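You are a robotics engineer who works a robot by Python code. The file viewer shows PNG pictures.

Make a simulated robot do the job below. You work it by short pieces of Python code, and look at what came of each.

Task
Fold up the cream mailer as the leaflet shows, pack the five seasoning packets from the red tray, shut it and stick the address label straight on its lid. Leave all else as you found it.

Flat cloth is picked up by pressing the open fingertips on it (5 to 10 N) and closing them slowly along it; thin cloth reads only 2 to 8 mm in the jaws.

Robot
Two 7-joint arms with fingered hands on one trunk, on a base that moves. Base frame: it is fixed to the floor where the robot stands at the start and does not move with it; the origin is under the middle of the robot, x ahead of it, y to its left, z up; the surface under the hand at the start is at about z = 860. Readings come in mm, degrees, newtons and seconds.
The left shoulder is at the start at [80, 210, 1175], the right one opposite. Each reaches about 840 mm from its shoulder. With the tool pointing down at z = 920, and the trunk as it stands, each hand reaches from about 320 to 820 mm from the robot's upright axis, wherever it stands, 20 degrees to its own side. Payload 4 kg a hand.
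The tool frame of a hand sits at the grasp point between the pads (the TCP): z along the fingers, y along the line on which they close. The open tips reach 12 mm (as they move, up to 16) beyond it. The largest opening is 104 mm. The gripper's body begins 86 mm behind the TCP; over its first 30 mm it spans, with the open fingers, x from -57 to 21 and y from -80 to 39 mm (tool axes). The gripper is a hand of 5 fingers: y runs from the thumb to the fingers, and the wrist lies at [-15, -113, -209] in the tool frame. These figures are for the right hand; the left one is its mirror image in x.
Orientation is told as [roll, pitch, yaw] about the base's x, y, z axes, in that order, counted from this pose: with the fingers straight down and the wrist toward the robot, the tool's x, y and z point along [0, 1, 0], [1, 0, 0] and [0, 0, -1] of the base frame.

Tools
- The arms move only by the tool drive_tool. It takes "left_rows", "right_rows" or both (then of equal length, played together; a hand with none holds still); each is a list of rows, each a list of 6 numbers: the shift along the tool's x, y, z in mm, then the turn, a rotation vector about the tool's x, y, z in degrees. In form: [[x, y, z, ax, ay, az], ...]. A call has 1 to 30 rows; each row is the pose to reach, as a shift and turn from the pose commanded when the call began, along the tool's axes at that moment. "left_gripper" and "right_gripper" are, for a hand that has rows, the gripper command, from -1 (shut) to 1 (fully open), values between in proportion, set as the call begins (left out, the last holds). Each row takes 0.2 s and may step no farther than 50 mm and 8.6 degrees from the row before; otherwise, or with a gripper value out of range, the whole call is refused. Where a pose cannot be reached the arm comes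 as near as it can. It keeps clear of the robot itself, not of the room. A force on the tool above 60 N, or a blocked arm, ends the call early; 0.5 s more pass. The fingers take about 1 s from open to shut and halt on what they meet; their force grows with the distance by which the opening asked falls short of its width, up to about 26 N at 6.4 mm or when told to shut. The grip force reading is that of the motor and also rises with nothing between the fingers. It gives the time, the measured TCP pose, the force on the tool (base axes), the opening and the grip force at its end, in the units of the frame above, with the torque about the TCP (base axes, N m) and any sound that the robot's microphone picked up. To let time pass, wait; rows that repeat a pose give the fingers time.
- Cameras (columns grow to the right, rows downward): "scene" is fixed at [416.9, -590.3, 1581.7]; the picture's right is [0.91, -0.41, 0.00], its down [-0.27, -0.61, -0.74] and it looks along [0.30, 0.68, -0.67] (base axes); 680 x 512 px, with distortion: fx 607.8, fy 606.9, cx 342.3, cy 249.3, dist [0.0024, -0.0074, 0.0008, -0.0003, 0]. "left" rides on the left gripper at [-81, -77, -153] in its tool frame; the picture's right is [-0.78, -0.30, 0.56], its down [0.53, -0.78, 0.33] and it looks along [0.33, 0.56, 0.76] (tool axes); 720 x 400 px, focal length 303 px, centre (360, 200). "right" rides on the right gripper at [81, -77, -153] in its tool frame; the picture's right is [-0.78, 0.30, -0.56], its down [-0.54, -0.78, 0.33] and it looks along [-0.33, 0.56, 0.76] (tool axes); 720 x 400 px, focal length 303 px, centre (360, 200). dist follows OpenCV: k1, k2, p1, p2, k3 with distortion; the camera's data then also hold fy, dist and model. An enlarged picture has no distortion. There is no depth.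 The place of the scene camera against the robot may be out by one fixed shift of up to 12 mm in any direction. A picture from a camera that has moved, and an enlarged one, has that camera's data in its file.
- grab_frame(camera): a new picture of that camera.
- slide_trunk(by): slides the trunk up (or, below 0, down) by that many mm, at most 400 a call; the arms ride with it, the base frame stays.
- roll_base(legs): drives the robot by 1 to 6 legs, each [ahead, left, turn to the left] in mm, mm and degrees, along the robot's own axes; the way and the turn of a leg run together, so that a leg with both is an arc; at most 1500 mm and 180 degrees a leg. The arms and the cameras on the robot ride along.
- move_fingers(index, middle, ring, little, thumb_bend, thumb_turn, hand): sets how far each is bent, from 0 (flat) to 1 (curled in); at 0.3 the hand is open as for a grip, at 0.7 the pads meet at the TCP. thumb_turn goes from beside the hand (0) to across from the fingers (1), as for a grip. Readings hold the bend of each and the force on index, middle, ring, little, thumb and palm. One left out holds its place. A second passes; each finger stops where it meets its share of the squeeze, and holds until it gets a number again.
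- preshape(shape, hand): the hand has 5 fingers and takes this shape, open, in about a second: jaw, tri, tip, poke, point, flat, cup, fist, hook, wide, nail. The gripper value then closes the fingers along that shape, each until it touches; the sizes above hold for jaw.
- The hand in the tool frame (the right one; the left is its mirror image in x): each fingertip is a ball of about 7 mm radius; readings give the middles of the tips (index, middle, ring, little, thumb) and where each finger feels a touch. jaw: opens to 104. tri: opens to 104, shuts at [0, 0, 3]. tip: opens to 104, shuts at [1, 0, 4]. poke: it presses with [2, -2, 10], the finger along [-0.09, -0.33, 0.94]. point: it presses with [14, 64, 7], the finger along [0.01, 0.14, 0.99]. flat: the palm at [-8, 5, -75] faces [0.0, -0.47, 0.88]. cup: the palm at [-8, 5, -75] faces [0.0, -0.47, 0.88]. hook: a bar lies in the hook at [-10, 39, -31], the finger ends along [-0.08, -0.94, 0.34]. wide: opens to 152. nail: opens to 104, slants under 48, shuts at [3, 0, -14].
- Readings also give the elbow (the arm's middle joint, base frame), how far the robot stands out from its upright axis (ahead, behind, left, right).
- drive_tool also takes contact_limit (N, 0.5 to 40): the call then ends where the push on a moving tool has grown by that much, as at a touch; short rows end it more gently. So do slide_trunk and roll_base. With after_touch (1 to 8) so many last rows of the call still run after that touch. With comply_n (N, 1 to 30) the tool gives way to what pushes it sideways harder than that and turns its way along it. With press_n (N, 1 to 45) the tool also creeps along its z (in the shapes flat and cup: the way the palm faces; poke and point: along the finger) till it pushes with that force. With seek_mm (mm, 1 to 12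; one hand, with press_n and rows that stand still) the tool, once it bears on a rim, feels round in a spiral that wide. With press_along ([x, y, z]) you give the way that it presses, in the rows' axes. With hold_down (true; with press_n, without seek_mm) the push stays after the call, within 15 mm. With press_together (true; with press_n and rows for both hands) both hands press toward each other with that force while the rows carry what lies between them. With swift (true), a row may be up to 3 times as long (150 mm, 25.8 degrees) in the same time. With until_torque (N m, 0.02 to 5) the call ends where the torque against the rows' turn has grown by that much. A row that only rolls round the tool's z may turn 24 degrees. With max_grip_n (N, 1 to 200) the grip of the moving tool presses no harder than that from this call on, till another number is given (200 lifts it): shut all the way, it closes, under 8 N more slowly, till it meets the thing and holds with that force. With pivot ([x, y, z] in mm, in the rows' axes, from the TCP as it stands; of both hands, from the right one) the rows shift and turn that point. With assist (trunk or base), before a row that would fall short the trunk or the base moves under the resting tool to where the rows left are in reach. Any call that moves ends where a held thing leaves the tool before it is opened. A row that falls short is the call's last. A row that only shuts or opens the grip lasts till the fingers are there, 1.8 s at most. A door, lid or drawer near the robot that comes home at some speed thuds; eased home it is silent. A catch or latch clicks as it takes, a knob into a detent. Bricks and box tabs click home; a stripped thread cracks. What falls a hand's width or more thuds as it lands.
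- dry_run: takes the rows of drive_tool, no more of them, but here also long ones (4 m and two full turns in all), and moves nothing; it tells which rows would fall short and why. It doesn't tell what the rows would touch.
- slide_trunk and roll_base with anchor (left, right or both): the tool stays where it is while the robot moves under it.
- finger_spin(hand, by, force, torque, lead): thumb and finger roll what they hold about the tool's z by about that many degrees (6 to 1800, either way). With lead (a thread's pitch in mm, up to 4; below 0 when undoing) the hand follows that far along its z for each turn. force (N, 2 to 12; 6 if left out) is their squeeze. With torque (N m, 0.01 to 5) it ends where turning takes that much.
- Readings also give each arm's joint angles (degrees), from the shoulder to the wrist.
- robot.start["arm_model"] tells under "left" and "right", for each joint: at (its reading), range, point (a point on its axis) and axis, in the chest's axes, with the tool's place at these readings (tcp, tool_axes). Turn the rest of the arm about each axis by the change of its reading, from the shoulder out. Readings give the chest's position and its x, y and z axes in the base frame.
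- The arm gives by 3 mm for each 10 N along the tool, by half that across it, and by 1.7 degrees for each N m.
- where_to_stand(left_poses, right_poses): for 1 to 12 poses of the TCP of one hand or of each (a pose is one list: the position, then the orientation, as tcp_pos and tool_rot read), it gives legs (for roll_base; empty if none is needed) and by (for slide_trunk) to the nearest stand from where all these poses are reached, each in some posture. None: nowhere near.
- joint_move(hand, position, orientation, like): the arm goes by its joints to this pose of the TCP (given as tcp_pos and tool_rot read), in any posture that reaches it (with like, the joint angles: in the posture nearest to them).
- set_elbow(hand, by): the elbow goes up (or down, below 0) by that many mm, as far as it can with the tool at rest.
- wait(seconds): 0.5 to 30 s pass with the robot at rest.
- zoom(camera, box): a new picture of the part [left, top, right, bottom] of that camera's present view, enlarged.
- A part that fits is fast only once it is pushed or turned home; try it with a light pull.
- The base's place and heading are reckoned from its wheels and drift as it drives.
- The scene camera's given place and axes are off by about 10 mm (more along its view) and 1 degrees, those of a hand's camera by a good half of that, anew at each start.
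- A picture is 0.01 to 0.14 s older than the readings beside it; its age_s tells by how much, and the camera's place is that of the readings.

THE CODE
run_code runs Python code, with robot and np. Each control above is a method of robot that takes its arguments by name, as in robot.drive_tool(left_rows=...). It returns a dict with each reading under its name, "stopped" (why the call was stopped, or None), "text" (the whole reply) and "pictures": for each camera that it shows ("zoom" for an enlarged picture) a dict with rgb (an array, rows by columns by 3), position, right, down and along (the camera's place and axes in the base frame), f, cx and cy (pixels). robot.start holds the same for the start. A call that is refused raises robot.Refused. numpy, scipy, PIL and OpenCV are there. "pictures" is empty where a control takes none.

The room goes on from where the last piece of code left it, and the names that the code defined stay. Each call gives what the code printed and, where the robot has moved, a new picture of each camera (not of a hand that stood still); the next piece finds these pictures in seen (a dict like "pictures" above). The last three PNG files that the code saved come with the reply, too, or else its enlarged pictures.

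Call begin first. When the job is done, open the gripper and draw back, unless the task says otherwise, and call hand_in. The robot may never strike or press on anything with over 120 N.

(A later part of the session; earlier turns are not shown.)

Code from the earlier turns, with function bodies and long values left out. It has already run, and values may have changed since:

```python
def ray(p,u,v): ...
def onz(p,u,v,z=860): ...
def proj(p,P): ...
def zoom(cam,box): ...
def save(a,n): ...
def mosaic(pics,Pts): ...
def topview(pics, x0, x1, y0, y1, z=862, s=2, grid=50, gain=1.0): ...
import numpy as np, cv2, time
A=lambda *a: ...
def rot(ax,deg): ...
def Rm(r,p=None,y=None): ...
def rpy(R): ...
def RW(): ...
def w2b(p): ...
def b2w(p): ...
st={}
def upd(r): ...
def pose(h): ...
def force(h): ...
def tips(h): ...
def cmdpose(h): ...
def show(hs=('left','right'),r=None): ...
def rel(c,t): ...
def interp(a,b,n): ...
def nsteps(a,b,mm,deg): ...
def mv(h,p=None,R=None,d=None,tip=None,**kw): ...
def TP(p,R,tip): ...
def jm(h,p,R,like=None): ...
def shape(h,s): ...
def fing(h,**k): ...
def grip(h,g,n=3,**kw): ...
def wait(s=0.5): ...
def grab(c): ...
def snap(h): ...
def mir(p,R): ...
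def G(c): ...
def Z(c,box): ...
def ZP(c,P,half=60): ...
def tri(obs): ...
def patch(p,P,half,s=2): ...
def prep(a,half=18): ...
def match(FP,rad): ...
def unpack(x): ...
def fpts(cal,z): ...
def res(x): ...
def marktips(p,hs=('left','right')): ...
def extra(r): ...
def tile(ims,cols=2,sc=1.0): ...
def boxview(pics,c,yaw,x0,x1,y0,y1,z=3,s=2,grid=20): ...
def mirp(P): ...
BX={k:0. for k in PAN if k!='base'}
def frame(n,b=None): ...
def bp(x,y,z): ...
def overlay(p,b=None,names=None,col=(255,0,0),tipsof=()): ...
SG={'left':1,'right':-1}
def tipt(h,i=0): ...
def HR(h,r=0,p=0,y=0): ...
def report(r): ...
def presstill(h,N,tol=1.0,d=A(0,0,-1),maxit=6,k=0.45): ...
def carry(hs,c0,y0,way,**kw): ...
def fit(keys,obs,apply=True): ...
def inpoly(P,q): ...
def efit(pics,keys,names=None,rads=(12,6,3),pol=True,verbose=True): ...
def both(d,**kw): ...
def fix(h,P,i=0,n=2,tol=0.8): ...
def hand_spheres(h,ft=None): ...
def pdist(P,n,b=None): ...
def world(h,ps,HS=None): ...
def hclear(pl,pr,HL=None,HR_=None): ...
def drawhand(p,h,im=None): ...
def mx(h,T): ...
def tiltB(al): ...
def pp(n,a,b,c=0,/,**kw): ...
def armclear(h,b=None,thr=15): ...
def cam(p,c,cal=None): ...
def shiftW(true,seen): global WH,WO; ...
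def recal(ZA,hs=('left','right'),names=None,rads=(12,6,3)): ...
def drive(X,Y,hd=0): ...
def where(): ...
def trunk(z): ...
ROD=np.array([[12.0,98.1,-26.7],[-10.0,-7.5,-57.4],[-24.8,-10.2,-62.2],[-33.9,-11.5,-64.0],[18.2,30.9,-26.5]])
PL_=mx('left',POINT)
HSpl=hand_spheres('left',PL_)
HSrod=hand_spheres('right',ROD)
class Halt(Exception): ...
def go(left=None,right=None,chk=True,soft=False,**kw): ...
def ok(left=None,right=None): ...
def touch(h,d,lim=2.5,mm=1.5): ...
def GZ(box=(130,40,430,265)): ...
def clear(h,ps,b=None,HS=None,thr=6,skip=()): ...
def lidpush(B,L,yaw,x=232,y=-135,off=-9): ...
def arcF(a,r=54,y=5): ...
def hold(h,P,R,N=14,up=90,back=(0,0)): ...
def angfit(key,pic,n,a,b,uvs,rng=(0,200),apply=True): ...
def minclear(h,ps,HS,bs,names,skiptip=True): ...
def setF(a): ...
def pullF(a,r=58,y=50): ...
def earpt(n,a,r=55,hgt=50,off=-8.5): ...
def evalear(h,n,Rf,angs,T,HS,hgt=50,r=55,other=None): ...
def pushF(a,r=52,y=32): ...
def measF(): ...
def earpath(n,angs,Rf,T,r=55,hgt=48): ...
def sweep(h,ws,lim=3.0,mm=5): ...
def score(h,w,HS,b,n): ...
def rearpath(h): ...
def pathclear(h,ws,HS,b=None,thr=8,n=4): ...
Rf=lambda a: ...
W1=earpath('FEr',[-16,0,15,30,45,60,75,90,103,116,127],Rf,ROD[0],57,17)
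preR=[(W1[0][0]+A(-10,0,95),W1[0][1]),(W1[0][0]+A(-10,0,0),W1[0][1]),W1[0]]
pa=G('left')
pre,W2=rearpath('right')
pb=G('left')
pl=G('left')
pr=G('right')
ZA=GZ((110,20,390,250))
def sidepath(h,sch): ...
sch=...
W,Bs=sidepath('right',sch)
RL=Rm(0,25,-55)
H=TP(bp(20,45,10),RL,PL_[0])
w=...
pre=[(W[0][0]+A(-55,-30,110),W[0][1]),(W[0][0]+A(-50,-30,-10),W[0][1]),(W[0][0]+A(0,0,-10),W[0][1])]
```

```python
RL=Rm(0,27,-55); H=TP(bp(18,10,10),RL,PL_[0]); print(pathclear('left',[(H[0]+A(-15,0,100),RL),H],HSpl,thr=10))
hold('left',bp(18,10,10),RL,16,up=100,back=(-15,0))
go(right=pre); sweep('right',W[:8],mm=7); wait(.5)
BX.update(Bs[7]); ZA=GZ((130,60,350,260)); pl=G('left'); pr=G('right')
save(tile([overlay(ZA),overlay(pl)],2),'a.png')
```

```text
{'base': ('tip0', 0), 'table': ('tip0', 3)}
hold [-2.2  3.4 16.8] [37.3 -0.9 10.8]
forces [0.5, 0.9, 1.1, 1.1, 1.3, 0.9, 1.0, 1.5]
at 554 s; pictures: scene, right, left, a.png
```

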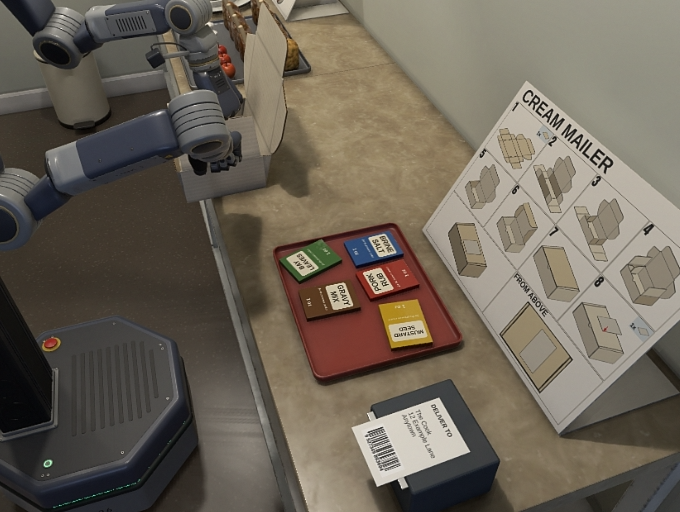

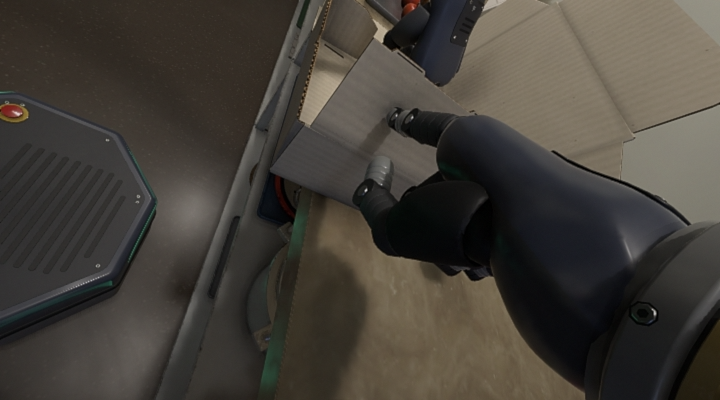

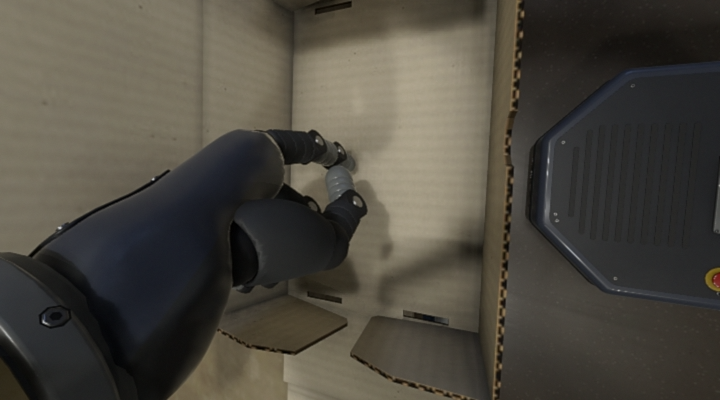

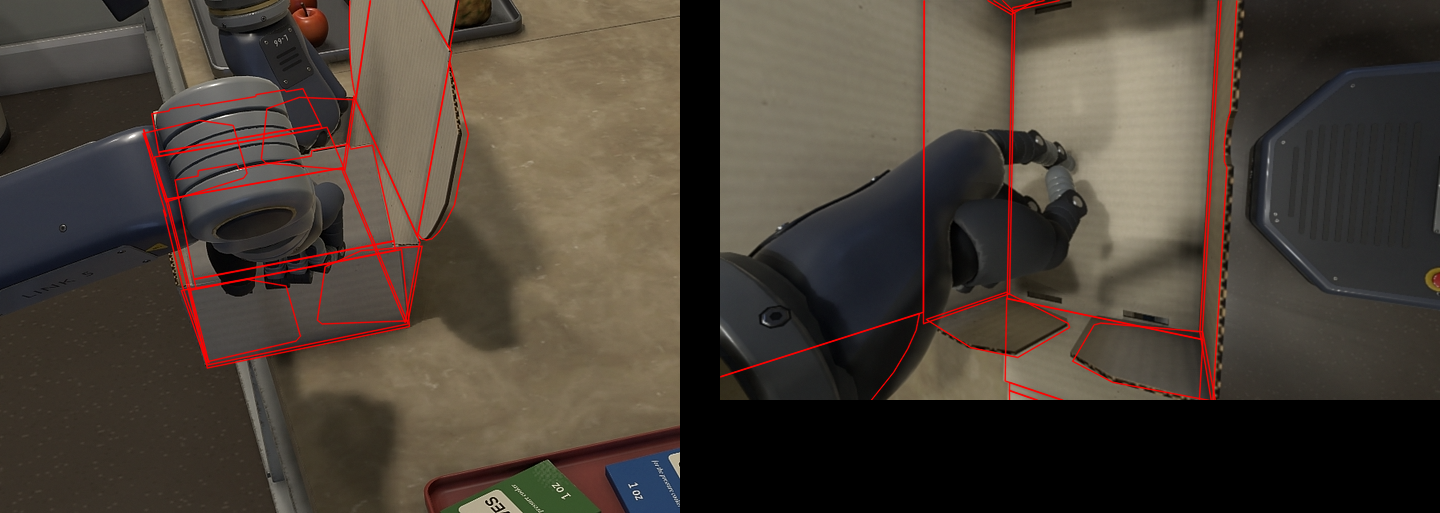

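```python
W,Bs=sidepath('right',[(90,19,-20,243,-3,80),(90,26,-20,243,1,80),(90,33,-20,243,6,80),(90,40,-20,243,11,80),(90,47,-20,243,17,80),(89,54,-20,243,24,80),(88,60,-20,243,30,80),(87,66,-20,243,36,80)])
sweep('right',W,lim=6,mm=6); wait(.5); print(force('right'),force('left'))
BX.update(Bs[-1]); ZA=GZ((150,90,330,230)); pl=G('left'); pr=G('right')
save(tile([overlay(ZA),overlay(pr)],2),'a.png')
```

```text
forces [2.2, 1.9, 2.7, 3.1, 2.1, 2.1, 3.3, 8.0]
Traceback (most recent call last):
  File "code67", line 3, in <module>
    sweep('right',W,lim=6,mm=6); wait(.5); print(force('right'),force('left'))
    ~~~~~^^^^^^^^^^^^^^^^^^^^^^
  File "code59", line 6, in sweep
    if f>lim: print('forces',fs); raise Halt('too much force')
                                  ^^^^^^^^^^^^^^^^^^^^^^^^^^^^
Halt: too much force
at 562 s; pictures: scene, right, left
```

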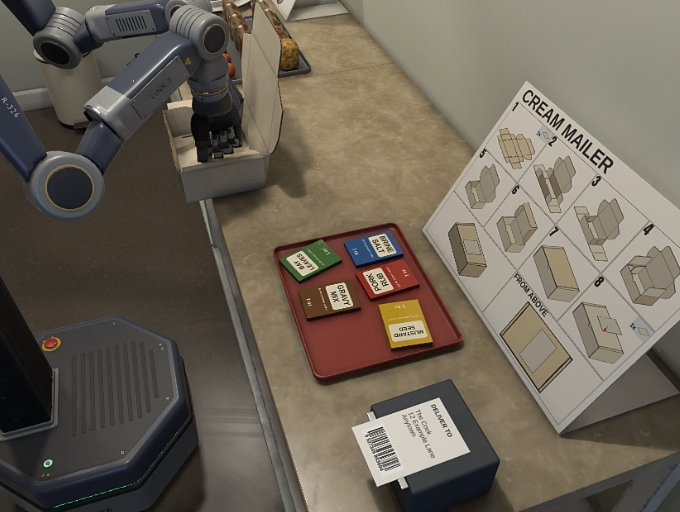

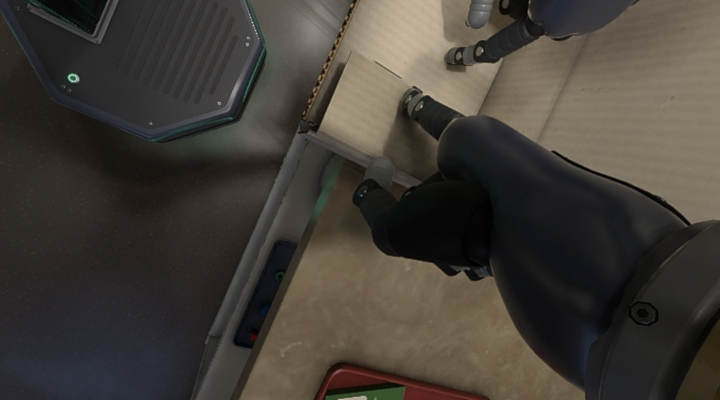

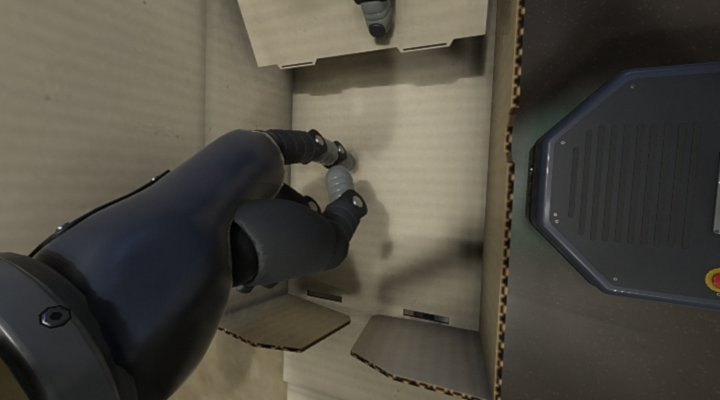

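```python
wait(.5); show(); print(st.get('right_touch'),[k for k in st if 'touch' in k])
BX.update(Bs[-1]); ZA=GZ((155,120,295,225)); pl=G('left'); pr=G('right'); z2=ZP('right',bp(-50,-110,70),90)
save(tile([ZA['rgb'],overlay(ZA),z2['rgb'],overlay(pl)],2),'a.png')
```

```text
left p [17.7 51.6 37.2] rpy [ -0.   25.1 -55.2] F [-0.4 -0.7 12.7] w 96.3 ff [12.6, 0.1, 0.0, 0.0, 0.1, 0.0] q [9, 26, -41, 82, 22, -91, -22]
right p [  -5.5 -174.5   89.1] rpy [-0.2 35.  80. ] F [0.5 2.8 5.4] w 57.2 ff [6.0, 0.0, 0.0, 0.1, 0.1, 0.1] q [27, 31, -53, 93, 28, -109, -48]
[[11.3, 102.8, -27.8], None, None, None, None] ['right_touch', 'left_touch']
at 562 s; pictures: scene, left, a.png
```

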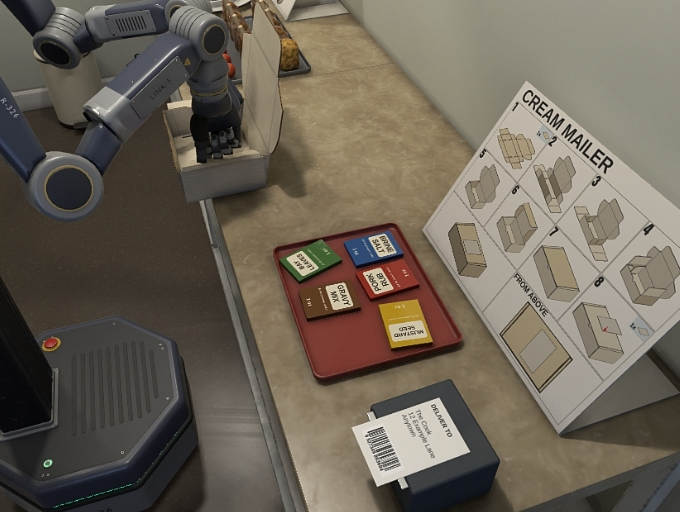

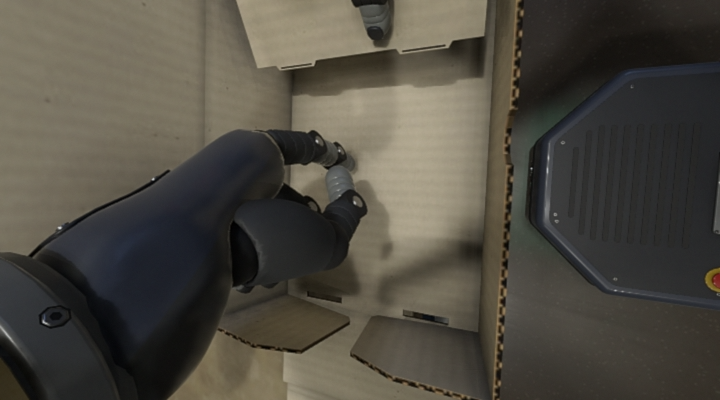

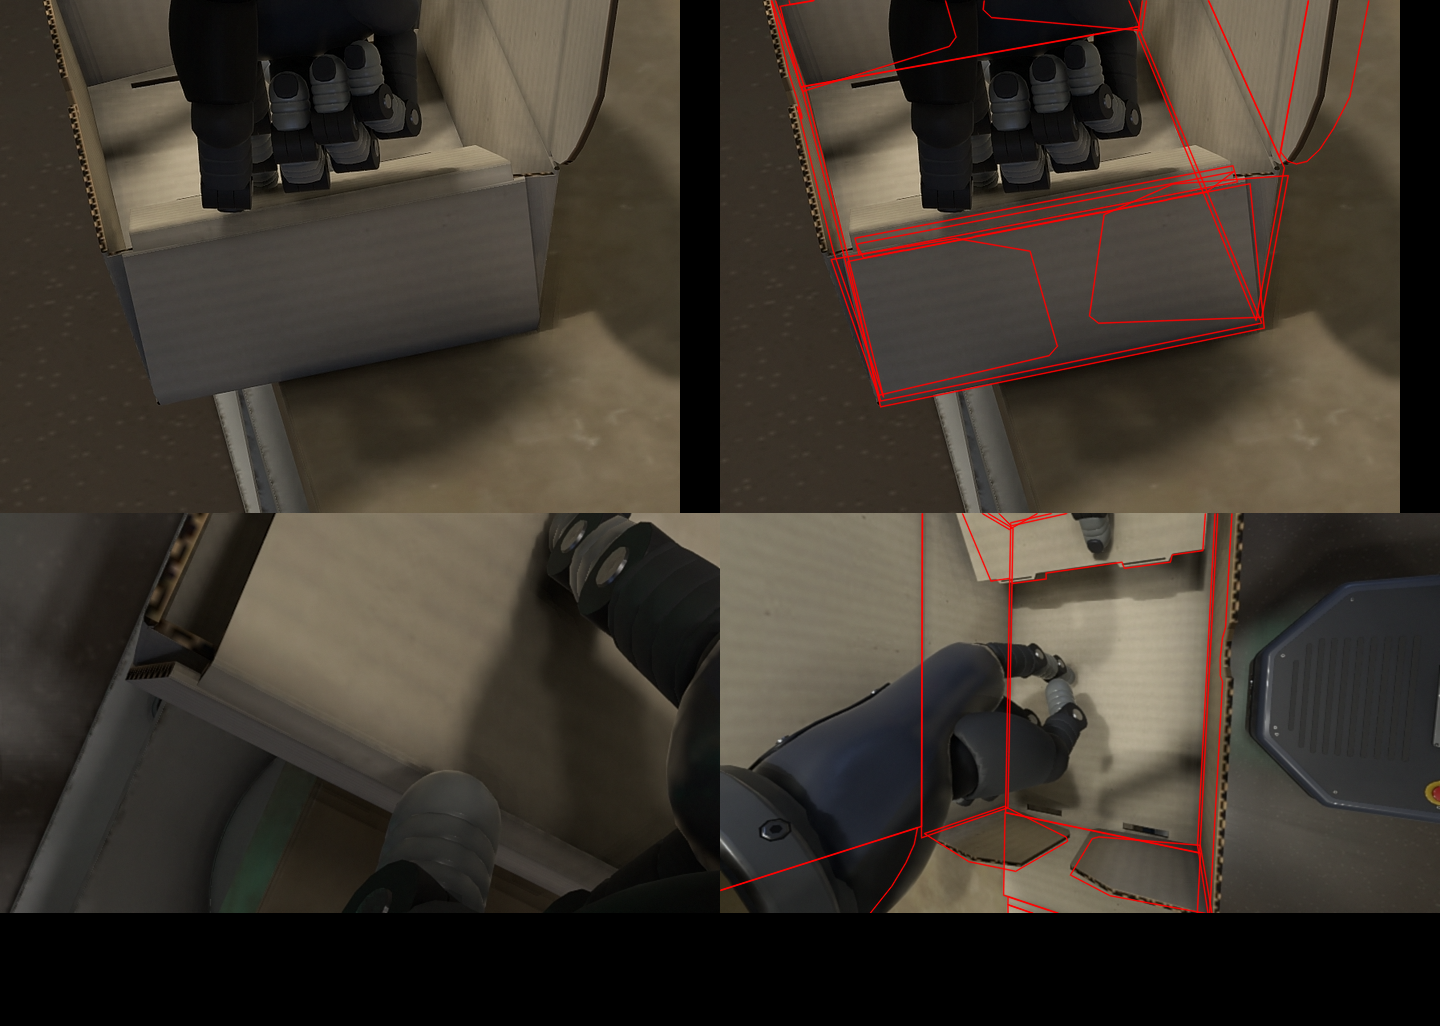

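```python
Wb,_=sidepath('right',[(88,55,-20,243,30,80),(85,42,-20,243,24,80),(78,30,-20,243,15,80),(65,22,-20,243,5,80),(50,18,-20,240,0,80)])
go(right=Wb,mm=10); print(st['right_finger forces']); mv('right',d=[0,-50,25]); wait(1)
BX.update(Sr=58,Rr=30,Ir=30); ZA=GZ((130,60,350,260)); pl=G('left'); pr=G('right')
save(tile([overlay(ZA),overlay(pr)],2),'a.png')
```

```text
[0.0, 0.0, 0.1, 0.0, 0.0, 0.0]
at 568 s; pictures: scene, right, a.png
```

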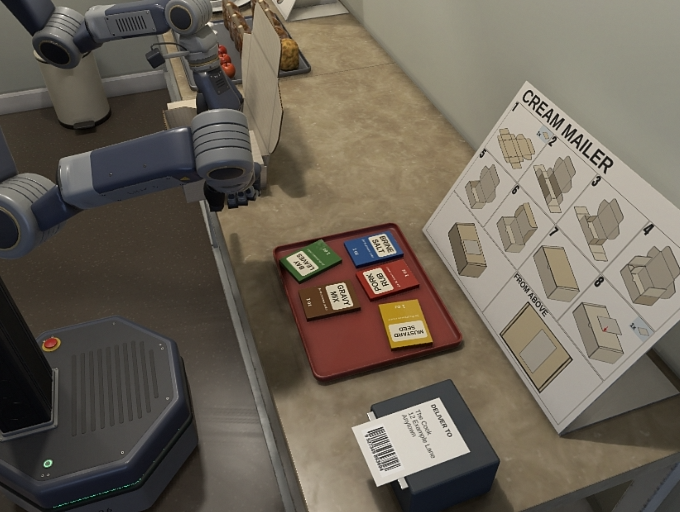

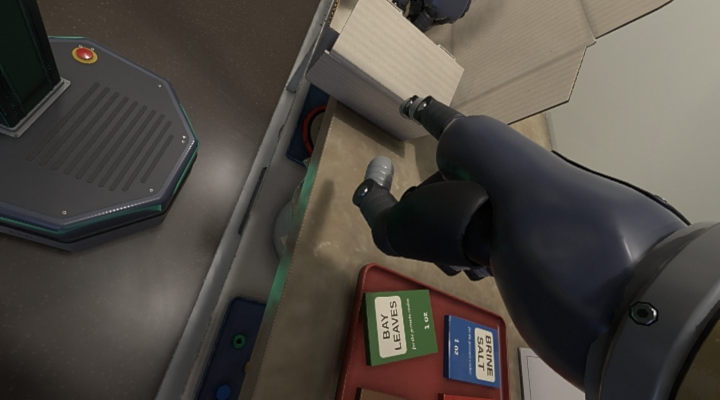

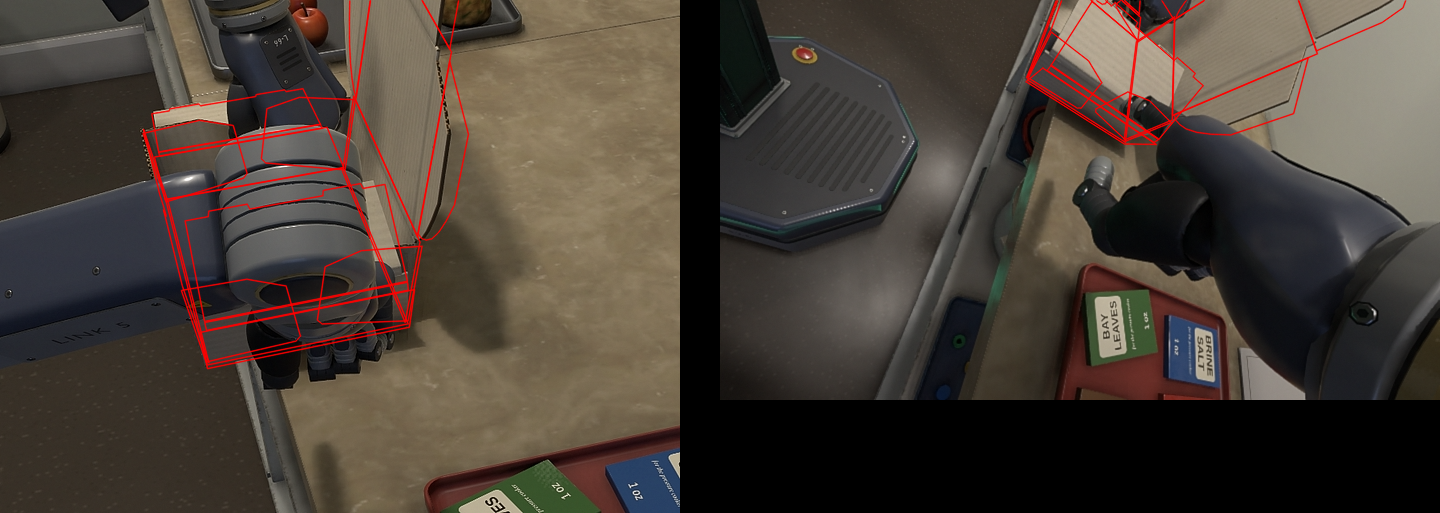

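```python
BX.update(B=81,F=82)
fit(['Sr','Ir'],[(pr,'Ir',68.5,-263,463,68),(pr,'Sr',-75.5,-187.5,323,52),(ZA,'Ir',68.5,-263,370,176)])
shape('right','jaw'); fing('right',index=0.1,middle=0.1,ring=0.1,little=0.1,thumb_bend=0.7); wait(1.5); print(st['right_bend'],st['right_fingertips'])
HSo=hand_spheres('right')
def pinchpose(h,yoff,z,pt,x=-14):
    "thumb tip at yoff outside the side crease, height z"
    return TP(bp(x,SG[h]*(116.5+yoff),z),HR(h,0,pt,90-SG[h]*BX['yaw']),tipt(h,4))
for yo,z,pt,b in [(70,60,-28,{}),(50,45,-25,{}),(30,42,-20,{}),(20,42,-15,dict(Sr=78)),(10,42,-10,dict(Sr=90)),(9,38,0,dict(Sr=90,Rr=50,Ir=50))]:
    w=pinchpose('right',yo,z,pt); print(yo,z,pt,clear('right',w,b,HSo,thr=6),hclear(pose('left'),w,None,HSo))
save(tile([overlay(ZA),overlay(pr)],2),'a.png')
```

```text
{'Sr': 73.0, 'Ir': 51.9} res mm [1.0, 1.2, 6.9, -1.2, 1.6, 0.7]
[0.09, 0.1, 0.1, 0.1, 0.79, 1.0] [[9.7, 86.3, -13.0], [-10.7, 91.7, -6.9], [-31.4, 87.1, -13.9], [-50.9, 69.9, -29.2], [3.6, -20.4, 5.6]]
70 60 -28 {} ('palm', 'tip1', 94)
50 45 -25 {'Ir': ('tip0', -5)} ('f0p', 'tip1', 68)
30 42 -20 {'Ir': ('f1m', -8)} ('f0p', 'tip1', 42)
20 42 -15 {'Sr': ('tip4', 2), 'Ir': ('f1m', -6)} ('f0p', 'tip1', 27)
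10 42 -10 {'FEr': ('tip4', 0), 'Sr': ('tip4', 1), 'Ir': ('f1m', -6)} ('f0p', 'tip2', 13)
9 38 0 {'FEr': ('tip4', -1), 'Sr': ('tip4', 0), 'Ir': ('f1m', -1)} ('f0p', 'tip2', -1)
at 572 s; pictures: scene, right, left, a.png
```

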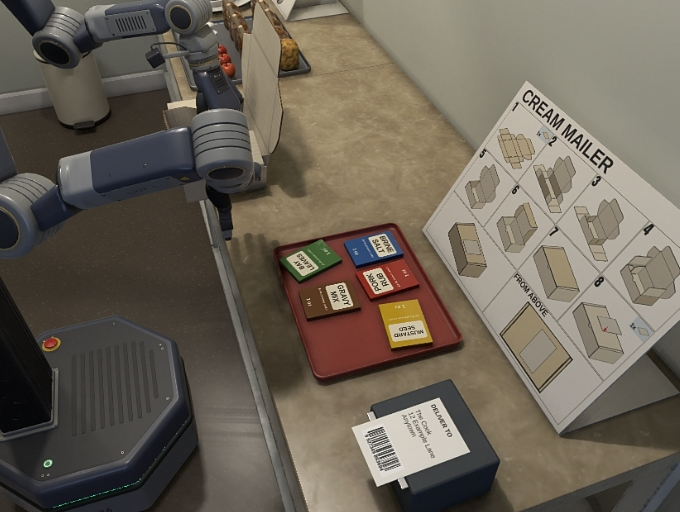

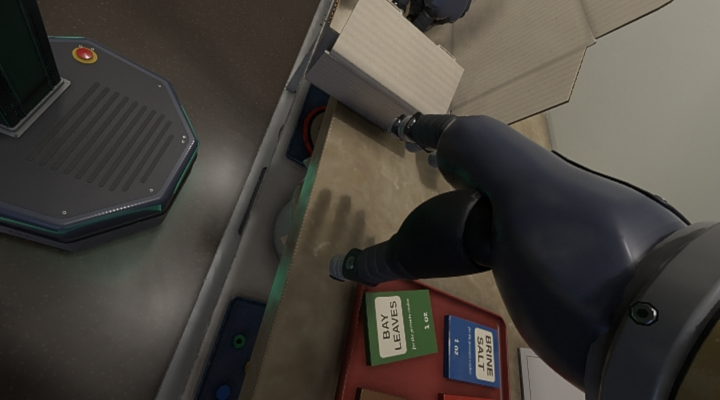

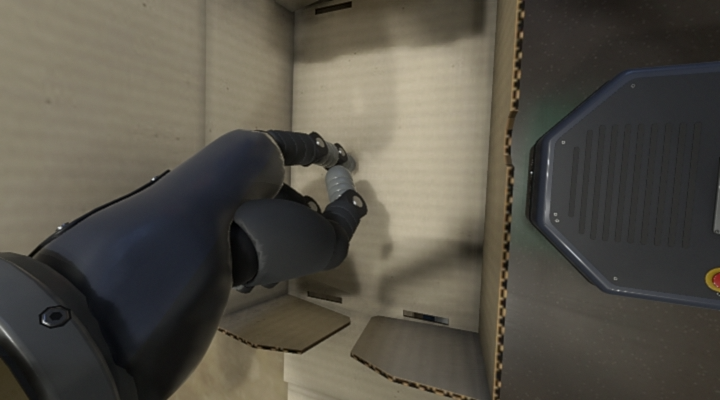

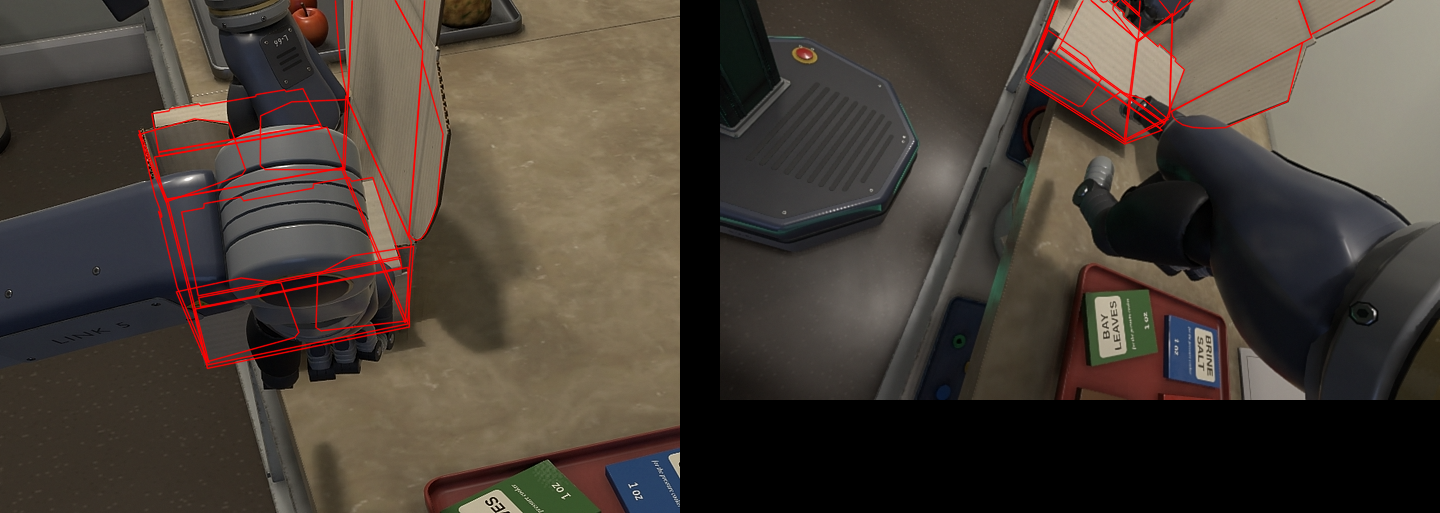

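```python
fing('right',index=0.2,middle=0.2,ring=0.2,little=0.2); wait(.5); HSo=hand_spheres('right'); print(st['right_fingertips'])
w=[pinchpose('right',70,135,-12),pinchpose('right',32,115,-10)]; print(pathclear('right',w,HSo),[hclear(pose('left'),q,None,HSo) for q in w]); go(right=w)
W=[pinchpose('right',*a) for a in [(32,95,-10),(30,78,-9),(24,62,-7),(16,52,-5),(10,46,-3),(8,40,0)]]; print([hclear(pose('left'),q,None,HSo) for q in W])
for q in W:
    go(right=q,mm=5,hold=1); print(st['right_finger forces'],force('right'))
    if max(st['right_finger forces'])>9: break
ZA=GZ((155,120,295,225)); pl=G('left'); pr=G('right'); save(ZA['rgb'],'a.png')
```

```text
[[8.0, 72.5, -3.9], [-11.2, 76.1, -0.2], [-29.5, 73.7, -5.5], [-46.3, 62.6, -22.7], [5.8, -10.0, 3.9]]
{} [('palm', 'tip1', 114), ('palm', 'tip1', 70)]
[('palm', 'tip1', 65), ('f0p', 'tip1', 57), ('f0p', 'tip1', 45), ('f0p', 'tip2', 32), ('f0p', 'tip2', 24), ('f0p', 'tip2', 21)]
[0.1, 0.0, 0.0, 0.1, 0.1, 0.1] [-0.1  0.2 -0.4]
[0.8, 0.0, 0.0, 0.1, 5.1, 0.0] [ 0.2 -0.8  2.7]
  >> stopped in row 4 (right hand): the held thing left the tool; the commanded pose is now the measured one []
Traceback (most recent call last):
  File "code71", line 6, in <module>
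    go(right=q,mm=5,hold=1); print(st['right_finger forces'],force('right'))
    ~~^^^^^^^^^^^^^^^^^^^^^
Halt: stopped in row 4 (right hand): the held thing left the tool; the commanded pose is now the measured one
at 580 s; pictures: scene, right
```

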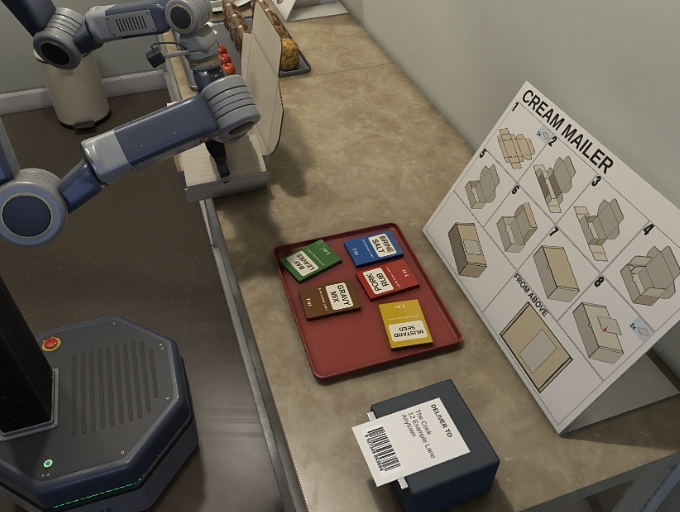

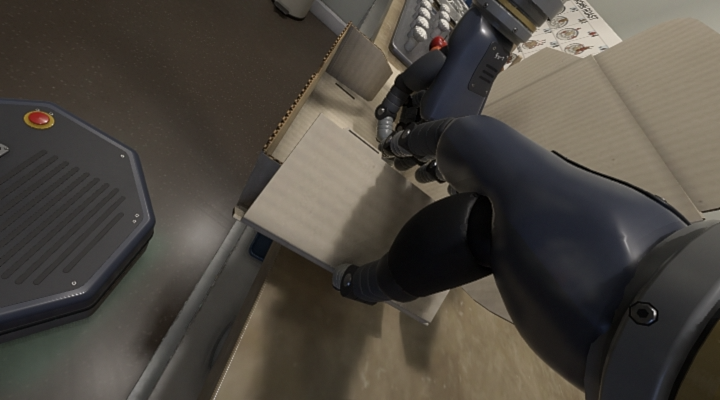

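```python
wait(.5); show('right'); print(st['right_fingertips'],(tips('right')-bp(0,0,0)))
ZA=GZ((155,120,295,225)); pr=G('right')
fit(['Sr','Ir'],[(pr,'Ir',-68.5,-263,322,114),(pr,'Sr',-75.5,-187.5,234,213),(pr,'Sr',75.5,-187.5,428,324)])
save(tile([overlay(ZA,tipsof=['right']),overlay(pr,tipsof=['right'])],2),'a.png')
```

```text
right p [  14.6 -147.2   81.8] rpy [-0.1 -7.6 90. ] F [ 0.2 -1.   1.6] w 71.0 ff [0.2, 0.0, 0.0, 0.0, 1.5, 0.1] q [46, 28, -51, 84, 66, -94, -78]
[[8.0, 72.5, -3.9], [-11.2, 76.1, -0.2], [-29.5, 73.7, -5.5], [-47.2, 66.5, -26.1], [0.5, -12.5, 4.1]] [[ -12.7  -67.7   95.2]
 [   6.5  -63.7   92.1]
 [  24.8  -66.8   97.1]
 [  42.4  -76.6  116.5]
 [  -5.2 -150.9   76.1]]
{'Sr': 56.3, 'Ir': 56.6} res mm [1.3, 2.7, 4.1, 2.0, 1.5, -0.4]
at 581 s; pictures: scene, right, a.png
```

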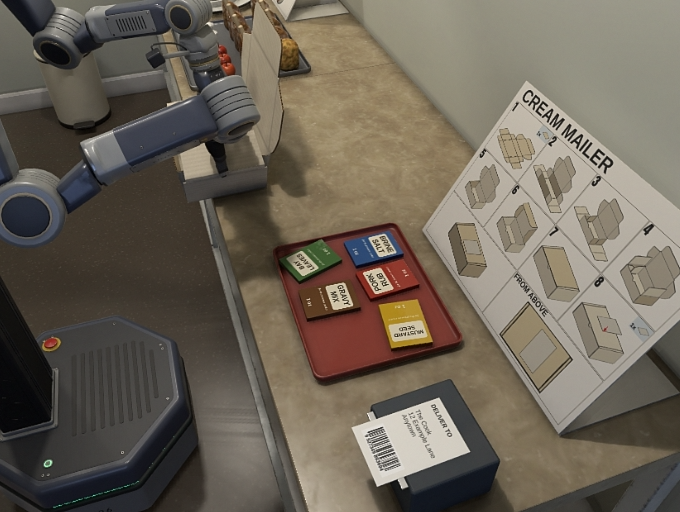

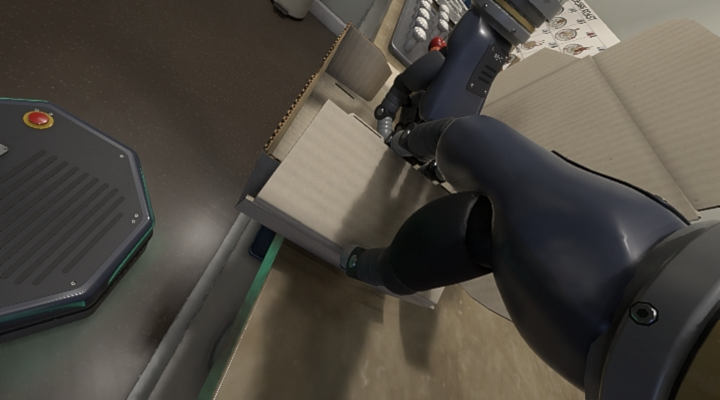

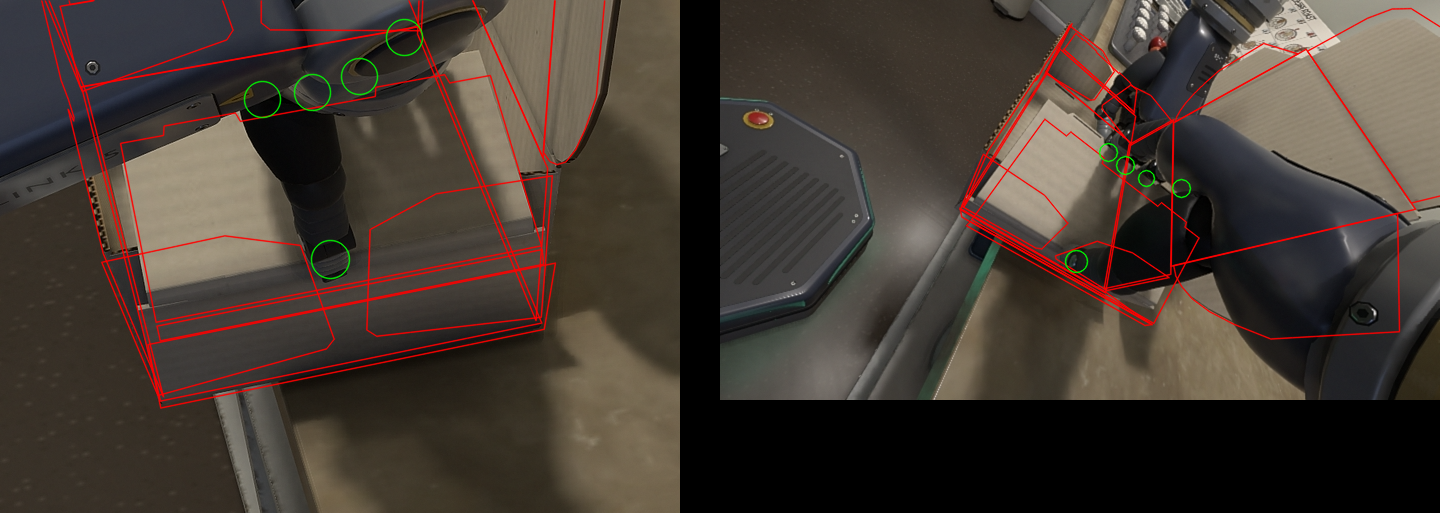

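```python
BX.update(Sr=66,Rr=40,Ir=40); HSo=hand_spheres('right')
w=[pinchpose('right',38,88,-12),pinchpose('right',56,80,-22),pinchpose('right',52,46,-32)]; print(pathclear('right',w,HSo))
go(right=w,mm=8,soft=True); print(st['right_finger forces'],tips('right')[4]-bp(0,0,0))
W=[pinchpose('right',*a) for a in [(34,44,-30),(22,44,-25),(12,44,-18),(8,43,-10),(8,40,-3)]]
for q in W:
    go(right=q,mm=4,deg=3,hold=1,soft=True); print(st['right_finger forces'],force('right'),tips('right')[4]-bp(0,0,0))
    if max(st['right_finger forces'])>9: break
ZA=GZ((155,120,295,225)); pl=G('left'); pr=G('right'); save(ZA['rgb'],'a.png')
```

```text
{'Sr': ('tip4', 6), 'Rr': ('tip4', 1), 'Ir': ('tip1', -7)}
[0.0, 0.7, 0.0, 0.1, 0.0, 0.0] [ -17.5 -167.6   46.8]
[0.4, 0.0, 0.0, 0.1, 0.0, 0.1] [0.8 0.7 0.3] [ -12.4 -150.9   45.2]
[0.4, 0.0, 0.0, 0.0, 0.7, 0.0] [ 0.5 -0.7  0.4] [ -12.4 -136.8   45.4]
[0.0, 0.6, 0.0, 0.0, 0.8, 0.0] [ 0.1 -1.3  1.7] [ -14.5 -122.8   49.3]
[0.7, 0.1, 0.0, 0.0, 1.5, 0.0] [-0.6 -2.1  1.6] [ -15.9 -116.8   46.4]
[1.3, 0.0, 0.0, 0.0, 1.2, 0.0] [-0.8 -0.6  2.3] [ -13.4 -115.6   44.3]
at 591 s; pictures: scene, right, a.png
```

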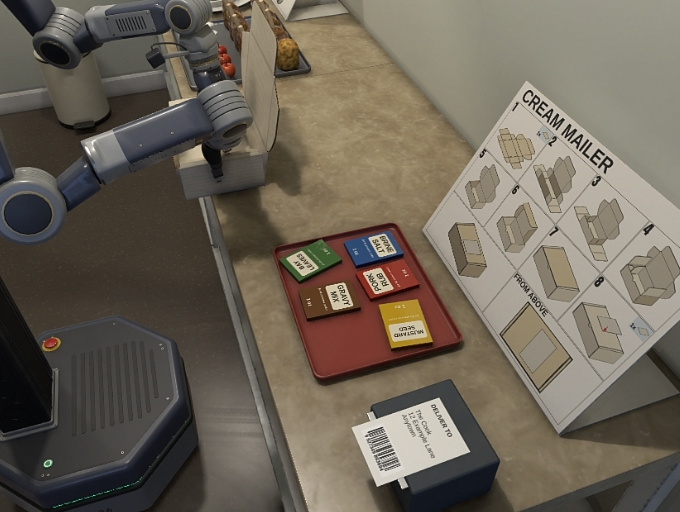

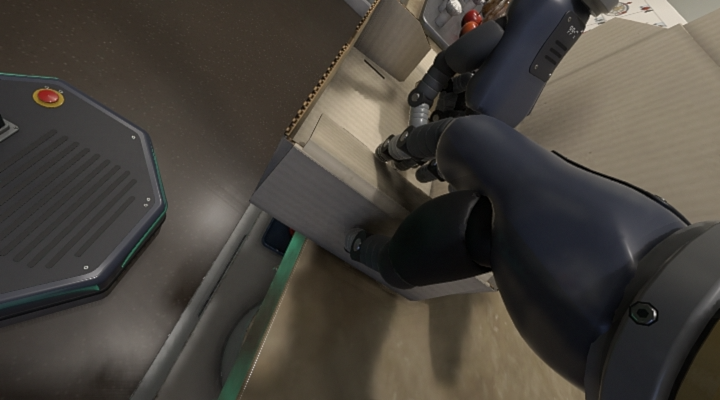

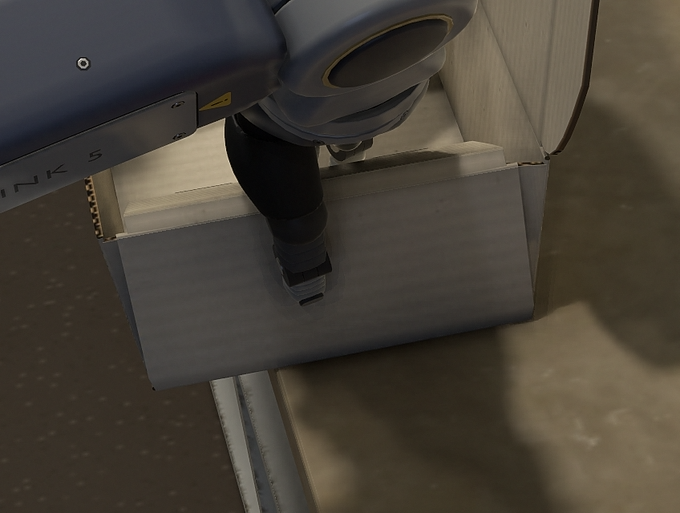

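```python
print(st['right_touch'],st['right_fingertips'],force('left'))
for b in (0.35,0.5,0.62,0.78):
    r=fing('right',index=b,middle=b,ring=b); print(b,st['right_bend'],st['right_finger forces'],np.round(np.array(st['right_fingertips'])[[0,1,2,4],1:]).tolist(),force('right'))
wait(1); print(st['right_bend'],st['right_finger forces'],np.round(np.array(st['right_fingertips'])[[0,1,2,4],1:]).tolist())
ZA=GZ((155,120,295,225)); pl=G('left'); save(tile([ZA['rgb'],Z('left',[230,0,530,167])['rgb']],2),'a.png')
```

```text
[[7.9, 65.8, 3.8], None, None, None, [2.7, 4.3, 1.6]] [[8.4, 69.0, -1.3], [-11.6, 76.2, 0.0], [-28.9, 74.2, -6.1], [-45.7, 63.5, -24.5], [3.5, -3.1, 1.1]] [-0.9 -0.4  2.2]
0.35 [0.33, 0.32, 0.37, 0.2, 0.72, 1.0] [1.0, 5.2, 0.2, 0.0, 4.0, 0.0] [[56.0, 3.0], [56.0, 6.0], [51.0, 0.0], [-7.0, 2.0]] [0.3 2.3 4.2]
0.5 [0.34, 0.36, 0.42, 0.2, 0.71, 1.0] [0.0, 1.8, 6.7, 0.0, 6.7, 0.0] [[54.0, 5.0], [51.0, 5.0], [43.0, 1.0], [-10.0, 4.0]] [-2.   2.9  4.6]
0.62 [0.4, 0.42, 0.47, 0.2, 0.69, 1.0] [6.7, 2.1, 4.5, 0.1, 10.1, 0.0] [[44.0, 6.0], [43.0, 5.0], [37.0, 1.0], [-13.0, 5.0]] [-1.6  2.9  7.9]
0.78 [0.41, 0.43, 0.48, 0.2, 0.68, 1.0] [2.1, 6.7, 5.9, 0.1, 10.9, 0.1] [[43.0, 6.0], [41.0, 6.0], [35.0, 2.0], [-14.0, 4.0]] [-0.7  4.4  7.8]
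[0.41, 0.43, 0.48, 0.2, 0.68, 1.0] [2.0, 6.5, 5.7, 0.0, 11.0, 0.0] [[43.0, 6.0], [41.0, 6.0], [35.0, 2.0], [-15.0, 4.0]]
at 596 s; pictures: scene, right, a.png
```

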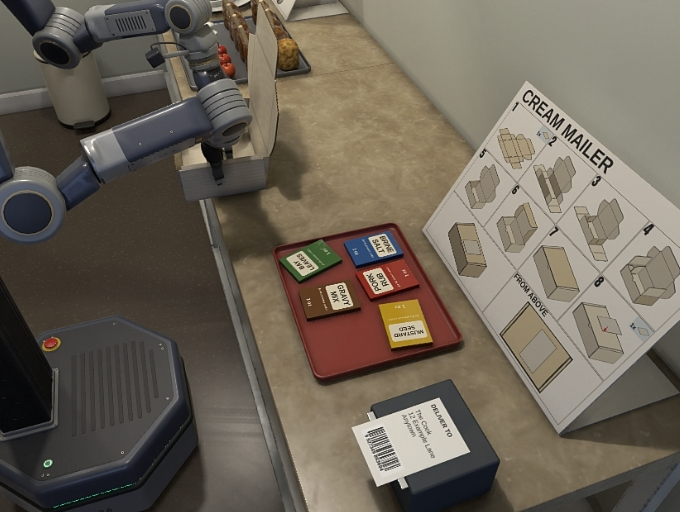

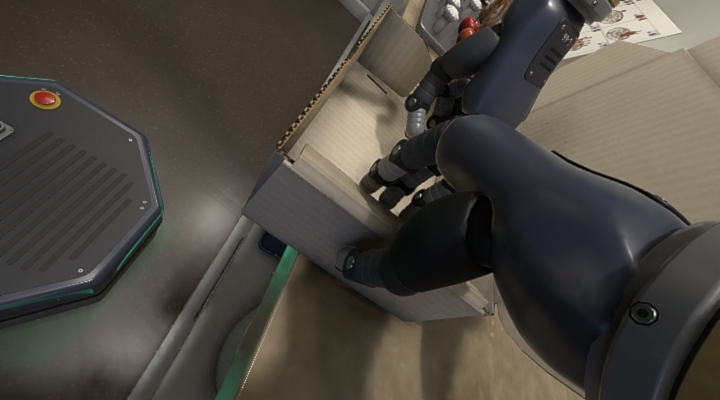

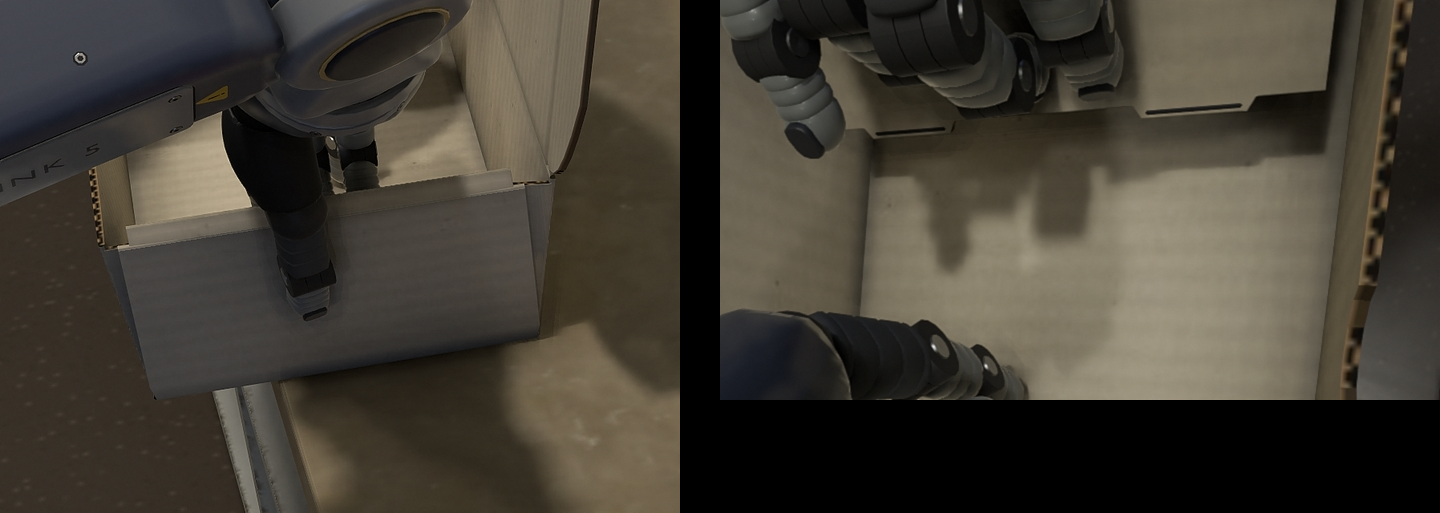

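```python
save(tile([Z('right',[250,120,350,176])['rgb'],Z('right',[440,270,540,326])['rgb'],Z('scene',[168,155,198,178])['rgb'],Z('scene',[248,145,278,168])['rgb']],2),'a.png'); show()
```

```text
left p [17.7 51.7 36.8] rpy [  0.  25. -55.] F [-0.7  0.8  2.7] w 0.0 ff [2.2, 0.0, 0.0, 0.0, 0.1, 0.0] q [9, 26, -41, 82, 22, -91, -22]
right p [   8.4 -118.9   48.8] rpy [-0.4 -4.  90.5] F [0.4 2.4 8.2] w 42.2 ff [2.0, 6.5, 5.7, 0.0, 11.0, 0.0] q [43, 25, -54, 83, 60, -89, -78]
at 596 s; pictures: a.png
```

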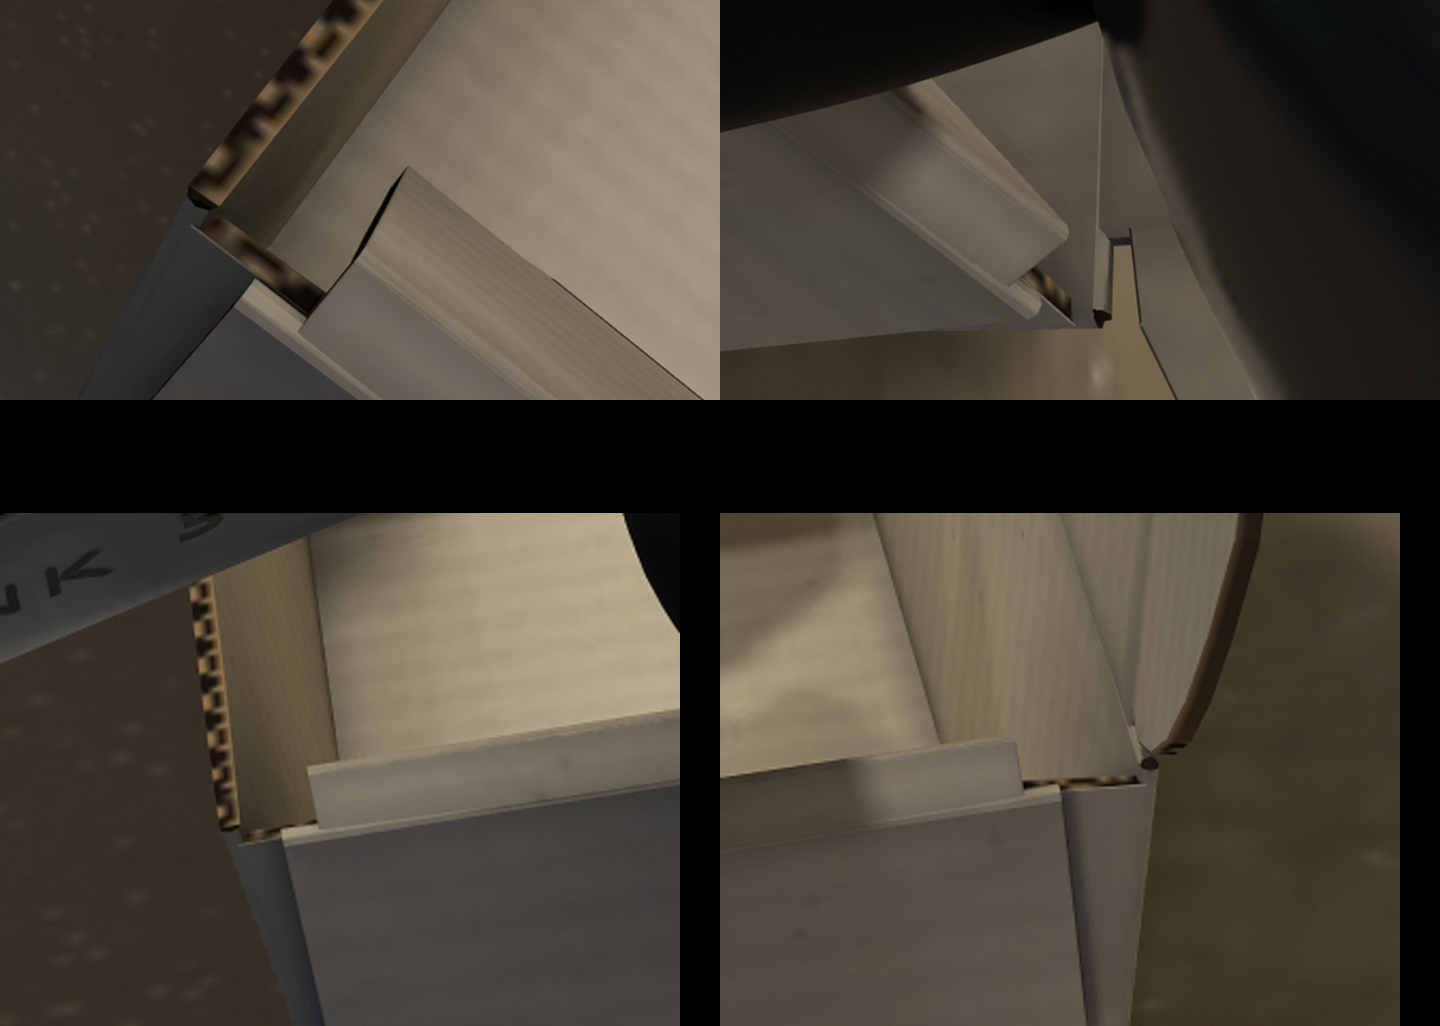

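```python
fing('right',index=0.3,middle=0.3,ring=0.3); print(st['right_finger forces'],np.round(np.array(st['right_fingertips'])[[0,1,2,4],1:]).tolist())
mv('left',d=[0,0,25]); w=[TP(bp(0,50,110),Rm(0,18,-60),PL_[0]),TP(bp(-60,80,115),Rm(0,5,-60),PL_[0])]; print([hclear(q,pose('right')) for q in w]); go(left=w)
BX.update(Sr=90,Rr=45,Ir=80); ZA=GZ((110,20,390,250)); pl=G('left'); efit([ZA,pl],['x','y','yaw','B'],names=['Sl','Il','L','T','Dl','Dr'],rads=(12,6,3))
save(tile([overlay(ZA),overlay(pl)],2),'a.png')
```

```text
[5.7, 0.1, 0.0, 0.0, 0.5, 0.1] [[44.0, 7.0], [60.0, 6.0], [59.0, 2.0], [-14.0, 4.0]]
  >> stopped in row 1 (right hand): the held thing left the tool; the commanded pose is now the measured one []
Traceback (most recent call last):
  File "code76", line 3, in <module>
    mv('left',d=[0,0,25]); w=[TP(bp(0,50,110),Rm(0,18,-60),PL_[0]),TP(bp(-60,80,115),Rm(0,5,-60),PL_[0])]; print([hclear(q,pose('right')) for q in w]); go(left=w)
    ~~^^^^^^^^^^^^^^^^^^^
Halt: stopped in row 1 (right hand): the held thing left the tool; the commanded pose is now the measured one
at 599 s; pictures: scene, right, left
```

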